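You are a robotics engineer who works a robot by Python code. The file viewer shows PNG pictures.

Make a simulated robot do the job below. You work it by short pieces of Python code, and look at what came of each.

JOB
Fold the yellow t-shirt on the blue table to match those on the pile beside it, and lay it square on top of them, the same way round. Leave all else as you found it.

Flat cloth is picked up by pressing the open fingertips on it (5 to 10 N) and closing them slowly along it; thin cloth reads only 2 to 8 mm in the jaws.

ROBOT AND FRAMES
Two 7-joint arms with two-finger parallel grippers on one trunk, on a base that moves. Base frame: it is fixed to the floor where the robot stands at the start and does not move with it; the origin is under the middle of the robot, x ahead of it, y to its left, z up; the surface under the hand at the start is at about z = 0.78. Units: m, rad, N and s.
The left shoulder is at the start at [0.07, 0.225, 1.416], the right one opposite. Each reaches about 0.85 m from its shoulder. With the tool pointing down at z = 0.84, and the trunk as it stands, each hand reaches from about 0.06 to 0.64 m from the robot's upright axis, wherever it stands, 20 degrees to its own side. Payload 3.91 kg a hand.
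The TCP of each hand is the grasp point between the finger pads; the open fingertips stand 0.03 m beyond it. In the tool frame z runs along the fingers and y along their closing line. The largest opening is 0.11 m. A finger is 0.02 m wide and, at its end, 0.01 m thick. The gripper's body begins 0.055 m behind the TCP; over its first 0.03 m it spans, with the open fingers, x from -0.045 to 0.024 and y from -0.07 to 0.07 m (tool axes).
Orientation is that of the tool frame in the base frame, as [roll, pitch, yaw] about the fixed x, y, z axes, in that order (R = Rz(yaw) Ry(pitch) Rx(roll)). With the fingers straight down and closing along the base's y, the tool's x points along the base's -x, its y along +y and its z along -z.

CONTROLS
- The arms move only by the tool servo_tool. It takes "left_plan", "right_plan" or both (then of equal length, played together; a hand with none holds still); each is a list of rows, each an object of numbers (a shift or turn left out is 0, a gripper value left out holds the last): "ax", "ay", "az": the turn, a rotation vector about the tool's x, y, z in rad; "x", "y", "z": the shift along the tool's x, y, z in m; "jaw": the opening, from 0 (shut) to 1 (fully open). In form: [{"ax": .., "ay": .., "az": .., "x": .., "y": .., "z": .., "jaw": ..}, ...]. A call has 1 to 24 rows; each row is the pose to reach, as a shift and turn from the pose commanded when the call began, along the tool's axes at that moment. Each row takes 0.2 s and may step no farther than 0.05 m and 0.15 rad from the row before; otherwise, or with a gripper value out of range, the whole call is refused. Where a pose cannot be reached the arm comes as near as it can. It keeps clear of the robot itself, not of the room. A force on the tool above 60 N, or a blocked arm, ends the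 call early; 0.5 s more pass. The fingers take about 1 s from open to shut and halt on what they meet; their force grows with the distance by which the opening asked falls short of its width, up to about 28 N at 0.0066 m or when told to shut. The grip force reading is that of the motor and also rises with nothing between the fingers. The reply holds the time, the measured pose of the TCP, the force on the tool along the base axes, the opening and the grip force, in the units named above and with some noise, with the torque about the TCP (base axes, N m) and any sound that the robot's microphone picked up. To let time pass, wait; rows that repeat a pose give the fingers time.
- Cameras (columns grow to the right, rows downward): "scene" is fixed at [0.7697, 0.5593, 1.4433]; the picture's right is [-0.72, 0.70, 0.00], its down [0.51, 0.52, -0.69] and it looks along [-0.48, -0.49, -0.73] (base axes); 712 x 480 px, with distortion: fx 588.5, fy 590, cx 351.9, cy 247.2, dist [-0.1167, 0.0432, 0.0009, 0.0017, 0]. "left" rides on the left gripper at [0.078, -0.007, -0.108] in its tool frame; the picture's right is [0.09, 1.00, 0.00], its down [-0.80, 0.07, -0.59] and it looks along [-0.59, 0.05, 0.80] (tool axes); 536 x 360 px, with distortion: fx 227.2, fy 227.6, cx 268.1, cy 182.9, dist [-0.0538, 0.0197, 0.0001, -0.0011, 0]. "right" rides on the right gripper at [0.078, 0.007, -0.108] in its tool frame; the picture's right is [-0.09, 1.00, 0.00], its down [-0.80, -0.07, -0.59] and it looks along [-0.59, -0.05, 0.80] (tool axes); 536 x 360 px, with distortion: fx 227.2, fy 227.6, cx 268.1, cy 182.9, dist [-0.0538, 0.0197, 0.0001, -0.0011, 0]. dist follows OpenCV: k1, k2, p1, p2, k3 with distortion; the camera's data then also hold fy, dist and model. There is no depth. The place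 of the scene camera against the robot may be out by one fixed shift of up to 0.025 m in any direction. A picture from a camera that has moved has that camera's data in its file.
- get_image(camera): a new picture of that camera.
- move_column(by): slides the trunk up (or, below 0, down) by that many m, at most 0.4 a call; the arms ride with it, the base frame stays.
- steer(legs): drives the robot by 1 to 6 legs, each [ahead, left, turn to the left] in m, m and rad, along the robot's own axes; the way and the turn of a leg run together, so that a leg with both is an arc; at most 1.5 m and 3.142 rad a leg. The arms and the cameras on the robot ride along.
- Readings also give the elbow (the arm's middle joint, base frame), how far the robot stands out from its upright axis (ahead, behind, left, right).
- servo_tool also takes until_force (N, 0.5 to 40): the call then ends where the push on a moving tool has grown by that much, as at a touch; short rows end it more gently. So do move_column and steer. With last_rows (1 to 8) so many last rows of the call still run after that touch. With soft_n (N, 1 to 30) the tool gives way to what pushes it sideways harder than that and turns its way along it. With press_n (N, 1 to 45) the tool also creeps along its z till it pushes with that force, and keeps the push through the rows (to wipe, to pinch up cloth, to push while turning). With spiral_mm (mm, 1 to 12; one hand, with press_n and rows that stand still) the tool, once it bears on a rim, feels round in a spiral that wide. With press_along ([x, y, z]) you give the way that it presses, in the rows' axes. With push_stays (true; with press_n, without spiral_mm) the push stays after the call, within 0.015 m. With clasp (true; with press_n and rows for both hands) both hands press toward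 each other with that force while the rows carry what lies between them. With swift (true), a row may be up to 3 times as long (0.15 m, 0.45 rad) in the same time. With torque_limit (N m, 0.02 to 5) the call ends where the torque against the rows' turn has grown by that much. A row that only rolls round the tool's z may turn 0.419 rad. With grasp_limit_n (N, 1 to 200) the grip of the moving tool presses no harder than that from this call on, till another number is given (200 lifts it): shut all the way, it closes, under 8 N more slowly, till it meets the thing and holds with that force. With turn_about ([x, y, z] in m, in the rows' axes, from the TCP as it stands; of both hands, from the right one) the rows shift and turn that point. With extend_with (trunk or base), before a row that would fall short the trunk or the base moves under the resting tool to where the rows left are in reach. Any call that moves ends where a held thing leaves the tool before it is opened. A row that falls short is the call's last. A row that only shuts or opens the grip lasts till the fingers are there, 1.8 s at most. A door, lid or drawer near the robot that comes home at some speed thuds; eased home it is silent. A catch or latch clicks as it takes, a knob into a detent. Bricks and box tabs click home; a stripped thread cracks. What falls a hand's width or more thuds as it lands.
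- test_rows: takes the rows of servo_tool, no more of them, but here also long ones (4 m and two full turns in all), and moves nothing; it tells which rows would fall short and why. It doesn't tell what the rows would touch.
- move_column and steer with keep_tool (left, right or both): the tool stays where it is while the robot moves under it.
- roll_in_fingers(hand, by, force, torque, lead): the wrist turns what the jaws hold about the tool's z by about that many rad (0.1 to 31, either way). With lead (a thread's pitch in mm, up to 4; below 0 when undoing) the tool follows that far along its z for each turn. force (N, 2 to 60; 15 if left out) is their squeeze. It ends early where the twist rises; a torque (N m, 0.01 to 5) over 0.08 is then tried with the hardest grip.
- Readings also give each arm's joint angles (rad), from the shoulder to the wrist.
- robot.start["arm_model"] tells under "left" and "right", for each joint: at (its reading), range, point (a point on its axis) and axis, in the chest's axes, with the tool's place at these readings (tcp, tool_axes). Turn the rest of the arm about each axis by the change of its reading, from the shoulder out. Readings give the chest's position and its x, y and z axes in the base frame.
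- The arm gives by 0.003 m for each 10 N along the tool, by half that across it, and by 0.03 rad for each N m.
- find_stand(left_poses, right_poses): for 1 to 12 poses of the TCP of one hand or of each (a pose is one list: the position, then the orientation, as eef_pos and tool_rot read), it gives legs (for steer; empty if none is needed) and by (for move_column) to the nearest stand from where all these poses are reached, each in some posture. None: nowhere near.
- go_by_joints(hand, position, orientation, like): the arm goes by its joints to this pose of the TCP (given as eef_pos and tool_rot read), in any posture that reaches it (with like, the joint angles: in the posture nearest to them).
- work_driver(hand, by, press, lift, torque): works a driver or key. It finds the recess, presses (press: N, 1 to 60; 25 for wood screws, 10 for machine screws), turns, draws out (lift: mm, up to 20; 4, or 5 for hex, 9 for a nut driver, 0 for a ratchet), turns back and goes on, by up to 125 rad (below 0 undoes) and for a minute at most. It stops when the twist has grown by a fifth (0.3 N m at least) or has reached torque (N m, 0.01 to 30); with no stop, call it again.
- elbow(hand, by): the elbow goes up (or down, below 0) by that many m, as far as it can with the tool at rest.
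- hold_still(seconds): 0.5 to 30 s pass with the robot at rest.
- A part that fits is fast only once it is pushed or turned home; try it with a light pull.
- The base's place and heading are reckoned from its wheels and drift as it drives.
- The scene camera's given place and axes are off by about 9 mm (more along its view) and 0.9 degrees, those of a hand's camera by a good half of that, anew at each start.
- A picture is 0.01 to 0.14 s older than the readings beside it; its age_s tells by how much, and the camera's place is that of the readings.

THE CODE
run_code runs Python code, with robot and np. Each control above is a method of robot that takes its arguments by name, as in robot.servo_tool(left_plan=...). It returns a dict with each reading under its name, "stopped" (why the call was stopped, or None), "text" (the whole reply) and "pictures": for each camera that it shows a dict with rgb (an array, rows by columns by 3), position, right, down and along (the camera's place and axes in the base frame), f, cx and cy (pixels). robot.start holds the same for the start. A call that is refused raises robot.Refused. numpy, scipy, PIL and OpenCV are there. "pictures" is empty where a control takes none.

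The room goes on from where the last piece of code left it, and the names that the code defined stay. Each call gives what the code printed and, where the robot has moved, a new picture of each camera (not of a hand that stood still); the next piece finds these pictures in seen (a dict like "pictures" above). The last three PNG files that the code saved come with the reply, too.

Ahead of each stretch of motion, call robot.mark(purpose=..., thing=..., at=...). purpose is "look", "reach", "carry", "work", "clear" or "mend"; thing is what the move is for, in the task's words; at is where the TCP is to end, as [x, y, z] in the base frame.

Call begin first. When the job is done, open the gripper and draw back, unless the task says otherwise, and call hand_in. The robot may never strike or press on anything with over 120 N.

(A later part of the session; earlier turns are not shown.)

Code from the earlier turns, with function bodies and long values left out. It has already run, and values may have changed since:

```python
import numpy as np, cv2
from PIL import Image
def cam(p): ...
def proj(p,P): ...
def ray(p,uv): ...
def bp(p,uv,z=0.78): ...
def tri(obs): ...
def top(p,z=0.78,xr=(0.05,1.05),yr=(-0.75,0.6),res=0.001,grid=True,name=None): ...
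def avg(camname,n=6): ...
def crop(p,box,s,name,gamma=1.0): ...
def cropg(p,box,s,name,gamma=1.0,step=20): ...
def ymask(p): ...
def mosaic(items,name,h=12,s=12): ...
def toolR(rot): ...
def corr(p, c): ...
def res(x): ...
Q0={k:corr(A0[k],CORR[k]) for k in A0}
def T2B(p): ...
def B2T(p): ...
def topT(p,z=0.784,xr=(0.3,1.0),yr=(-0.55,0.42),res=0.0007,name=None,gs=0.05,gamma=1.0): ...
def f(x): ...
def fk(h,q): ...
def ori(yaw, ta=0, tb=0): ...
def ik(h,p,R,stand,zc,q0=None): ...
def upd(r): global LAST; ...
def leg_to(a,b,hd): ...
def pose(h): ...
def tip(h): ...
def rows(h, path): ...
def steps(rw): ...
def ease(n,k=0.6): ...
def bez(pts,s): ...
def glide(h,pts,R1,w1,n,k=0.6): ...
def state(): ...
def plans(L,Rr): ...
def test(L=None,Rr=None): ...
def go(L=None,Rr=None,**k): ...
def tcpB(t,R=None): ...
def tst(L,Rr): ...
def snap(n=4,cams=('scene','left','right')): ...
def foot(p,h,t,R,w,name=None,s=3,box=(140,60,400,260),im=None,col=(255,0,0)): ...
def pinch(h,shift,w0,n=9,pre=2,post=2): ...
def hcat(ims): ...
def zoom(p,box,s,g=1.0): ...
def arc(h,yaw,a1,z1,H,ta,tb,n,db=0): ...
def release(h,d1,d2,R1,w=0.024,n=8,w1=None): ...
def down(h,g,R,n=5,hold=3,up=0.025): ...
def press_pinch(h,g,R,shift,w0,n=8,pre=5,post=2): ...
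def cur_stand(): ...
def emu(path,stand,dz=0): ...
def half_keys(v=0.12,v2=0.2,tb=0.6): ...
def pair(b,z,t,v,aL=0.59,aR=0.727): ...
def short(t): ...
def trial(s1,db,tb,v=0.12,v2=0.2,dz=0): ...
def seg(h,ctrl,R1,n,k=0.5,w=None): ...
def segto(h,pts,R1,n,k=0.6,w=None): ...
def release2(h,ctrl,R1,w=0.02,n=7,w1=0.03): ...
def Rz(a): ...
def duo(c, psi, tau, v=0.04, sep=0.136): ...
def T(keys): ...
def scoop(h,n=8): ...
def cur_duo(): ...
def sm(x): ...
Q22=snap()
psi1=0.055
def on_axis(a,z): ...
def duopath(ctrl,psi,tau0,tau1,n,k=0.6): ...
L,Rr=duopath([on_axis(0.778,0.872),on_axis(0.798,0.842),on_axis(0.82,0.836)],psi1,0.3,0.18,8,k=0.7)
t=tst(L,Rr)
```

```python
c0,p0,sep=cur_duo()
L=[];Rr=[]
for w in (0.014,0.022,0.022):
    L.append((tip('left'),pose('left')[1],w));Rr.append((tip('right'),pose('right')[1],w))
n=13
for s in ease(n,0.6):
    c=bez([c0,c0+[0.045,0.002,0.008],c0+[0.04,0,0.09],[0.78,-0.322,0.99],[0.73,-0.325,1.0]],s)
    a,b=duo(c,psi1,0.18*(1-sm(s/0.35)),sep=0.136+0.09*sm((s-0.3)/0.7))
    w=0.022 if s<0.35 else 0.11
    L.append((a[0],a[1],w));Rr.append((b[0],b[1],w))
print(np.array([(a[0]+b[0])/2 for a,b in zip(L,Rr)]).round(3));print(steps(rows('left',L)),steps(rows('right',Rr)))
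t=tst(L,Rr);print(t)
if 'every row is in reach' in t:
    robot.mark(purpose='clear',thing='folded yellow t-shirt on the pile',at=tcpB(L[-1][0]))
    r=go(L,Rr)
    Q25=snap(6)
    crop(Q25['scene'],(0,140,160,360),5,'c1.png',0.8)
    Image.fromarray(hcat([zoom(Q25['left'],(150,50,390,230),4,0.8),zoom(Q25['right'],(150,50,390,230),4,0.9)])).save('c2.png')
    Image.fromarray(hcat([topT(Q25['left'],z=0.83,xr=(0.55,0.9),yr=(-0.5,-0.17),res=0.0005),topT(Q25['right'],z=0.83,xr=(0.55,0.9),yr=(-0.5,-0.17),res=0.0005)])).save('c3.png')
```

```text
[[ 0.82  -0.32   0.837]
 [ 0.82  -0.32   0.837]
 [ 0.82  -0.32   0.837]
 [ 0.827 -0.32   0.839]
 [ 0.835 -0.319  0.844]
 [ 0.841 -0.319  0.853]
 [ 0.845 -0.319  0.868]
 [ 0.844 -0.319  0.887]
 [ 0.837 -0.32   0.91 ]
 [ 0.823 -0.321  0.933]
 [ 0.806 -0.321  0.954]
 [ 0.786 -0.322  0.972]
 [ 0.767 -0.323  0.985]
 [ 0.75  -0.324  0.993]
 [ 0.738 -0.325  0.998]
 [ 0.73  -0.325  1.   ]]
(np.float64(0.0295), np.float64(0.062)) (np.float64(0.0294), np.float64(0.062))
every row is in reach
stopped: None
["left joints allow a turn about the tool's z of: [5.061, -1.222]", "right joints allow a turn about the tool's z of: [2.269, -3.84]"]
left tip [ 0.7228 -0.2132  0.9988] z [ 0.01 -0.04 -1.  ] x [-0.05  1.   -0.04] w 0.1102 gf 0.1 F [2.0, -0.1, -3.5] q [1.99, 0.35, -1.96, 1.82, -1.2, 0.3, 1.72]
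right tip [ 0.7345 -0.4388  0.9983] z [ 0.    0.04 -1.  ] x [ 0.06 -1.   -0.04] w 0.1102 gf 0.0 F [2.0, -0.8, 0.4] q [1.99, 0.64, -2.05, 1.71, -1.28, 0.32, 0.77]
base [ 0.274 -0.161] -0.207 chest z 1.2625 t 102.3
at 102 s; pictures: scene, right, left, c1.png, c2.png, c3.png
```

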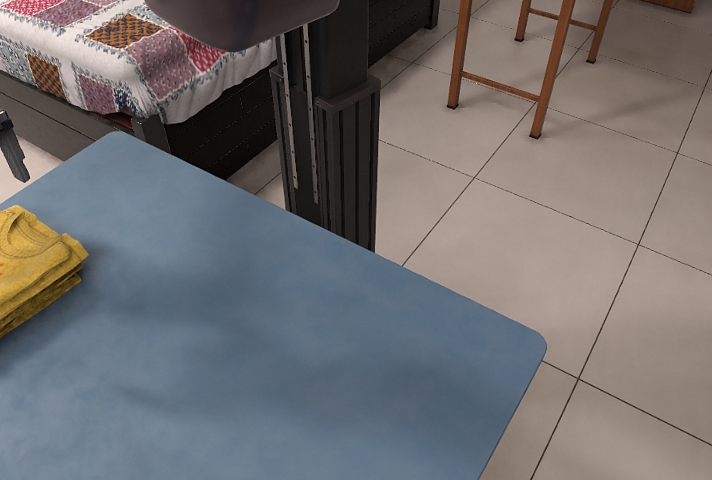

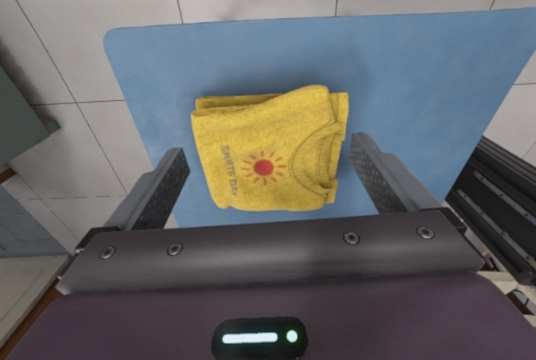

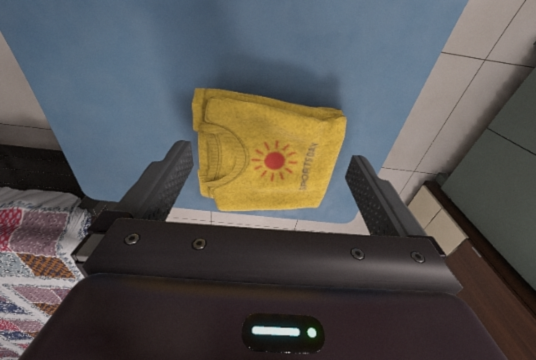

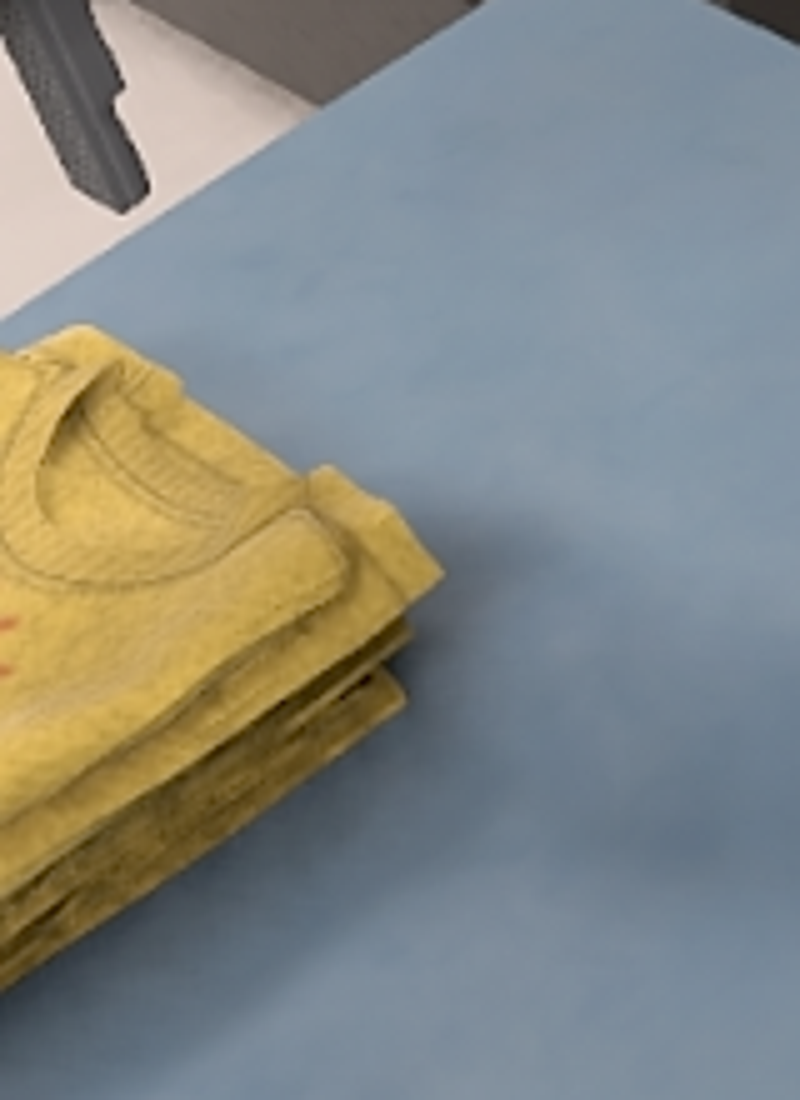

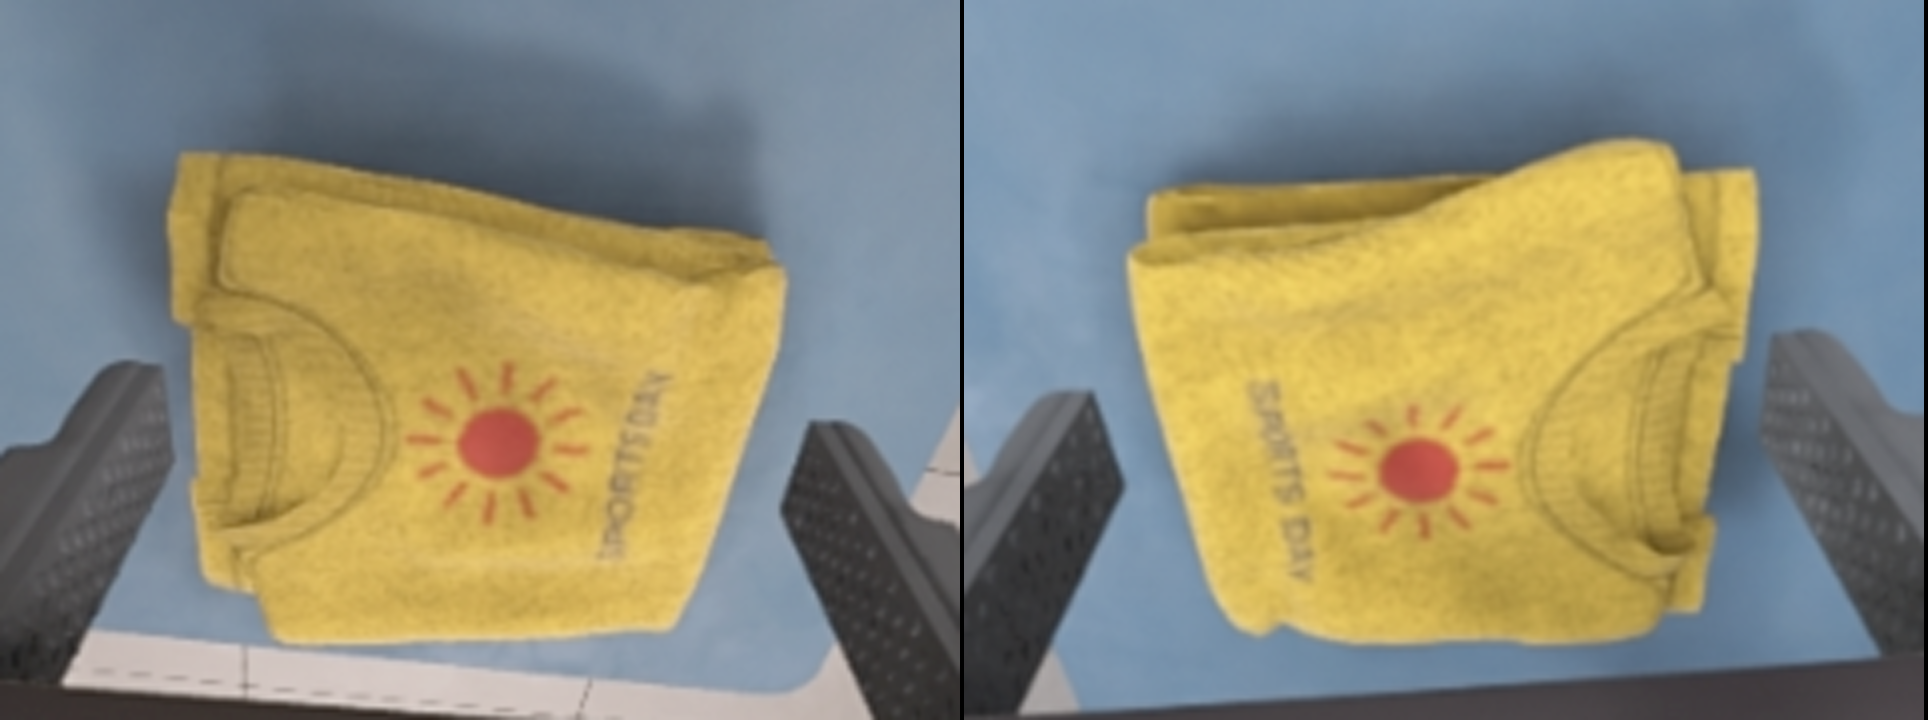

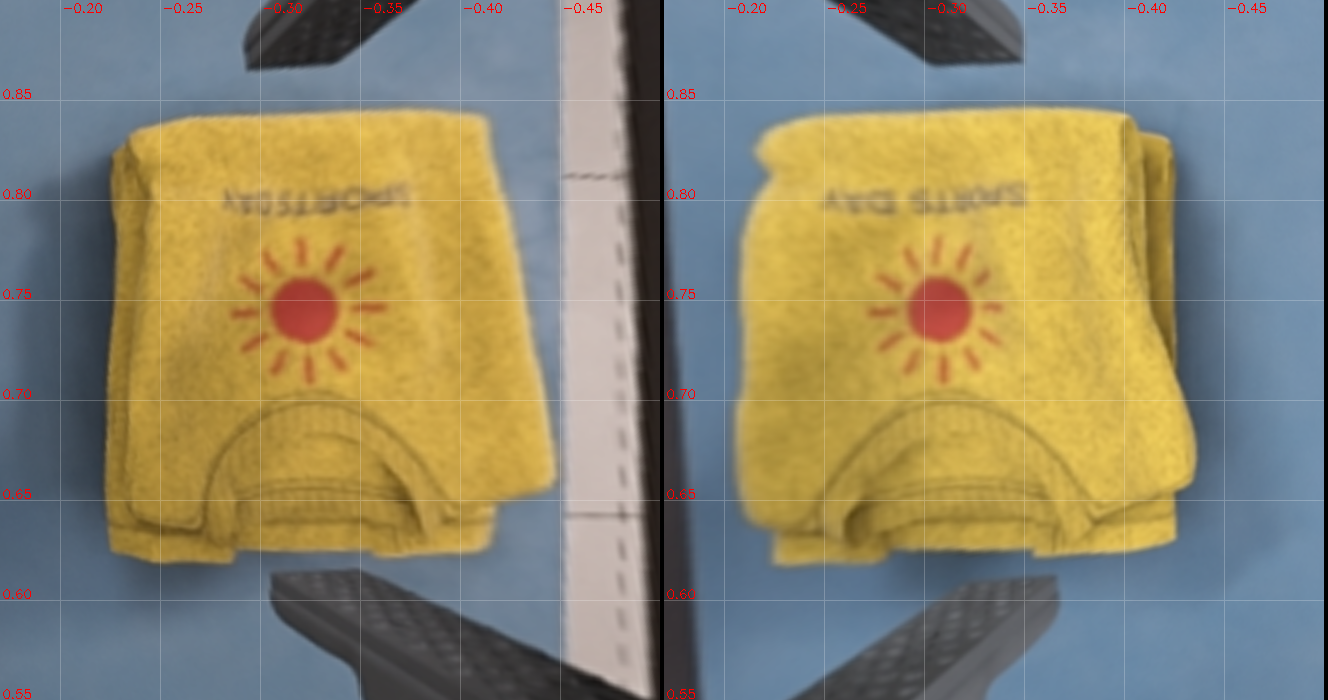

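```python
def Lp(x,y): return (150+x/4-0.4,50+y/4-0.4)
def Rp(x,y): return (150+(x-964)/4-0.4,50+y/4-0.4)
O=dict(hemL=(Lp(182,155),Rp(1700,608)),hemR=(Lp(210,582),Rp(1754,172)),shL=(Lp(240,197),Rp(1660,628)),shR=(Lp(277,638),Rp(1668,150)),
 foldL=(Lp(783,270),Rp(1245,628)),foldR=(Lp(673,627),Rp(1131,258)),sun=(Lp(498,442),Rp(1418,470)),colfront=(Lp(385,430),Rp(1533,465)),
 colL=(Lp(197,312),Rp(1697,555)),colR=(Lp(212,530),Rp(1737,322)),S=(Lp(612,555),Rp(1265,388)),Y=(Lp(655,380),Rp(1302,575)))
P={}
for n,(a,b) in O.items():
    X,e=tri([(Q25['left'],np.array(a)),(Q25['right'],np.array(b))]);P[n]=B2T(X);print(n,P[n].round(3),e)
print('centre',np.mean([P[k] for k in ('hemL','hemR','foldL','foldR')],0).round(3))
d=(P['foldL']+P['foldR']-P['hemL']-P['hemR'])/2;print('len',np.linalg.norm(d[:2]).round(3),'heading',np.degrees(np.arctan2(d[1],d[0])).round(1))
print('pile corner moved',(B2T(bp(Q25['scene'],[(81.3,280)],0.79)[0])-B2T(bp(Q0['scene'],[(83.5,277.5)],0.79)[0])).round(4))
```

```text
hemL [ 0.621 -0.227  0.829] [array([-2.7,  0.1]), array([-1.9, -0.2])]
hemR [ 0.626 -0.422  0.821] [array([ 0.4, -0.1]), array([0.5, 0. ])]
shL [ 0.644 -0.232  0.847] [array([-2.7,  0.1]), array([-1.9, -0.1])]
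shR [ 0.661 -0.435  0.839] [array([ 0.5, -0.1]), array([0.8, 0. ])]
foldL [ 0.828 -0.231  0.841] [array([-0.5, -0.1]), array([-0.4,  0.1])]
foldR [ 0.839 -0.404  0.837] [array([-0., -0.]), array([-0.1,  0. ])]
sun [ 0.744 -0.315  0.84 ] [array([0.5, 0.1]), array([ 0.5, -0. ])]
colfront [ 0.7   -0.316  0.84 ] [array([-0.,  0.]), array([-0.,  0.])]
colL [ 0.631 -0.273  0.846] [array([-0.7,  0. ]), array([-0.6, -0. ])]
colR [ 0.631 -0.376  0.839] [array([-0.7,  0.1]), array([-0.9, -0. ])]
S [ 0.798 -0.358  0.847] [array([0.1, 0. ]), array([ 0.1, -0. ])]
Y [ 0.794 -0.273  0.853] [array([0.7, 0.2]), array([ 0.5, -0.1])]
centre [ 0.729 -0.321  0.832]
len 0.21 heading 1.8
pile corner moved [0.0051 0.001  0.    ]
at 102 s; pictures: none, as the robot has not moved
```

Request:
hand_in()

```text
Handed in.
```

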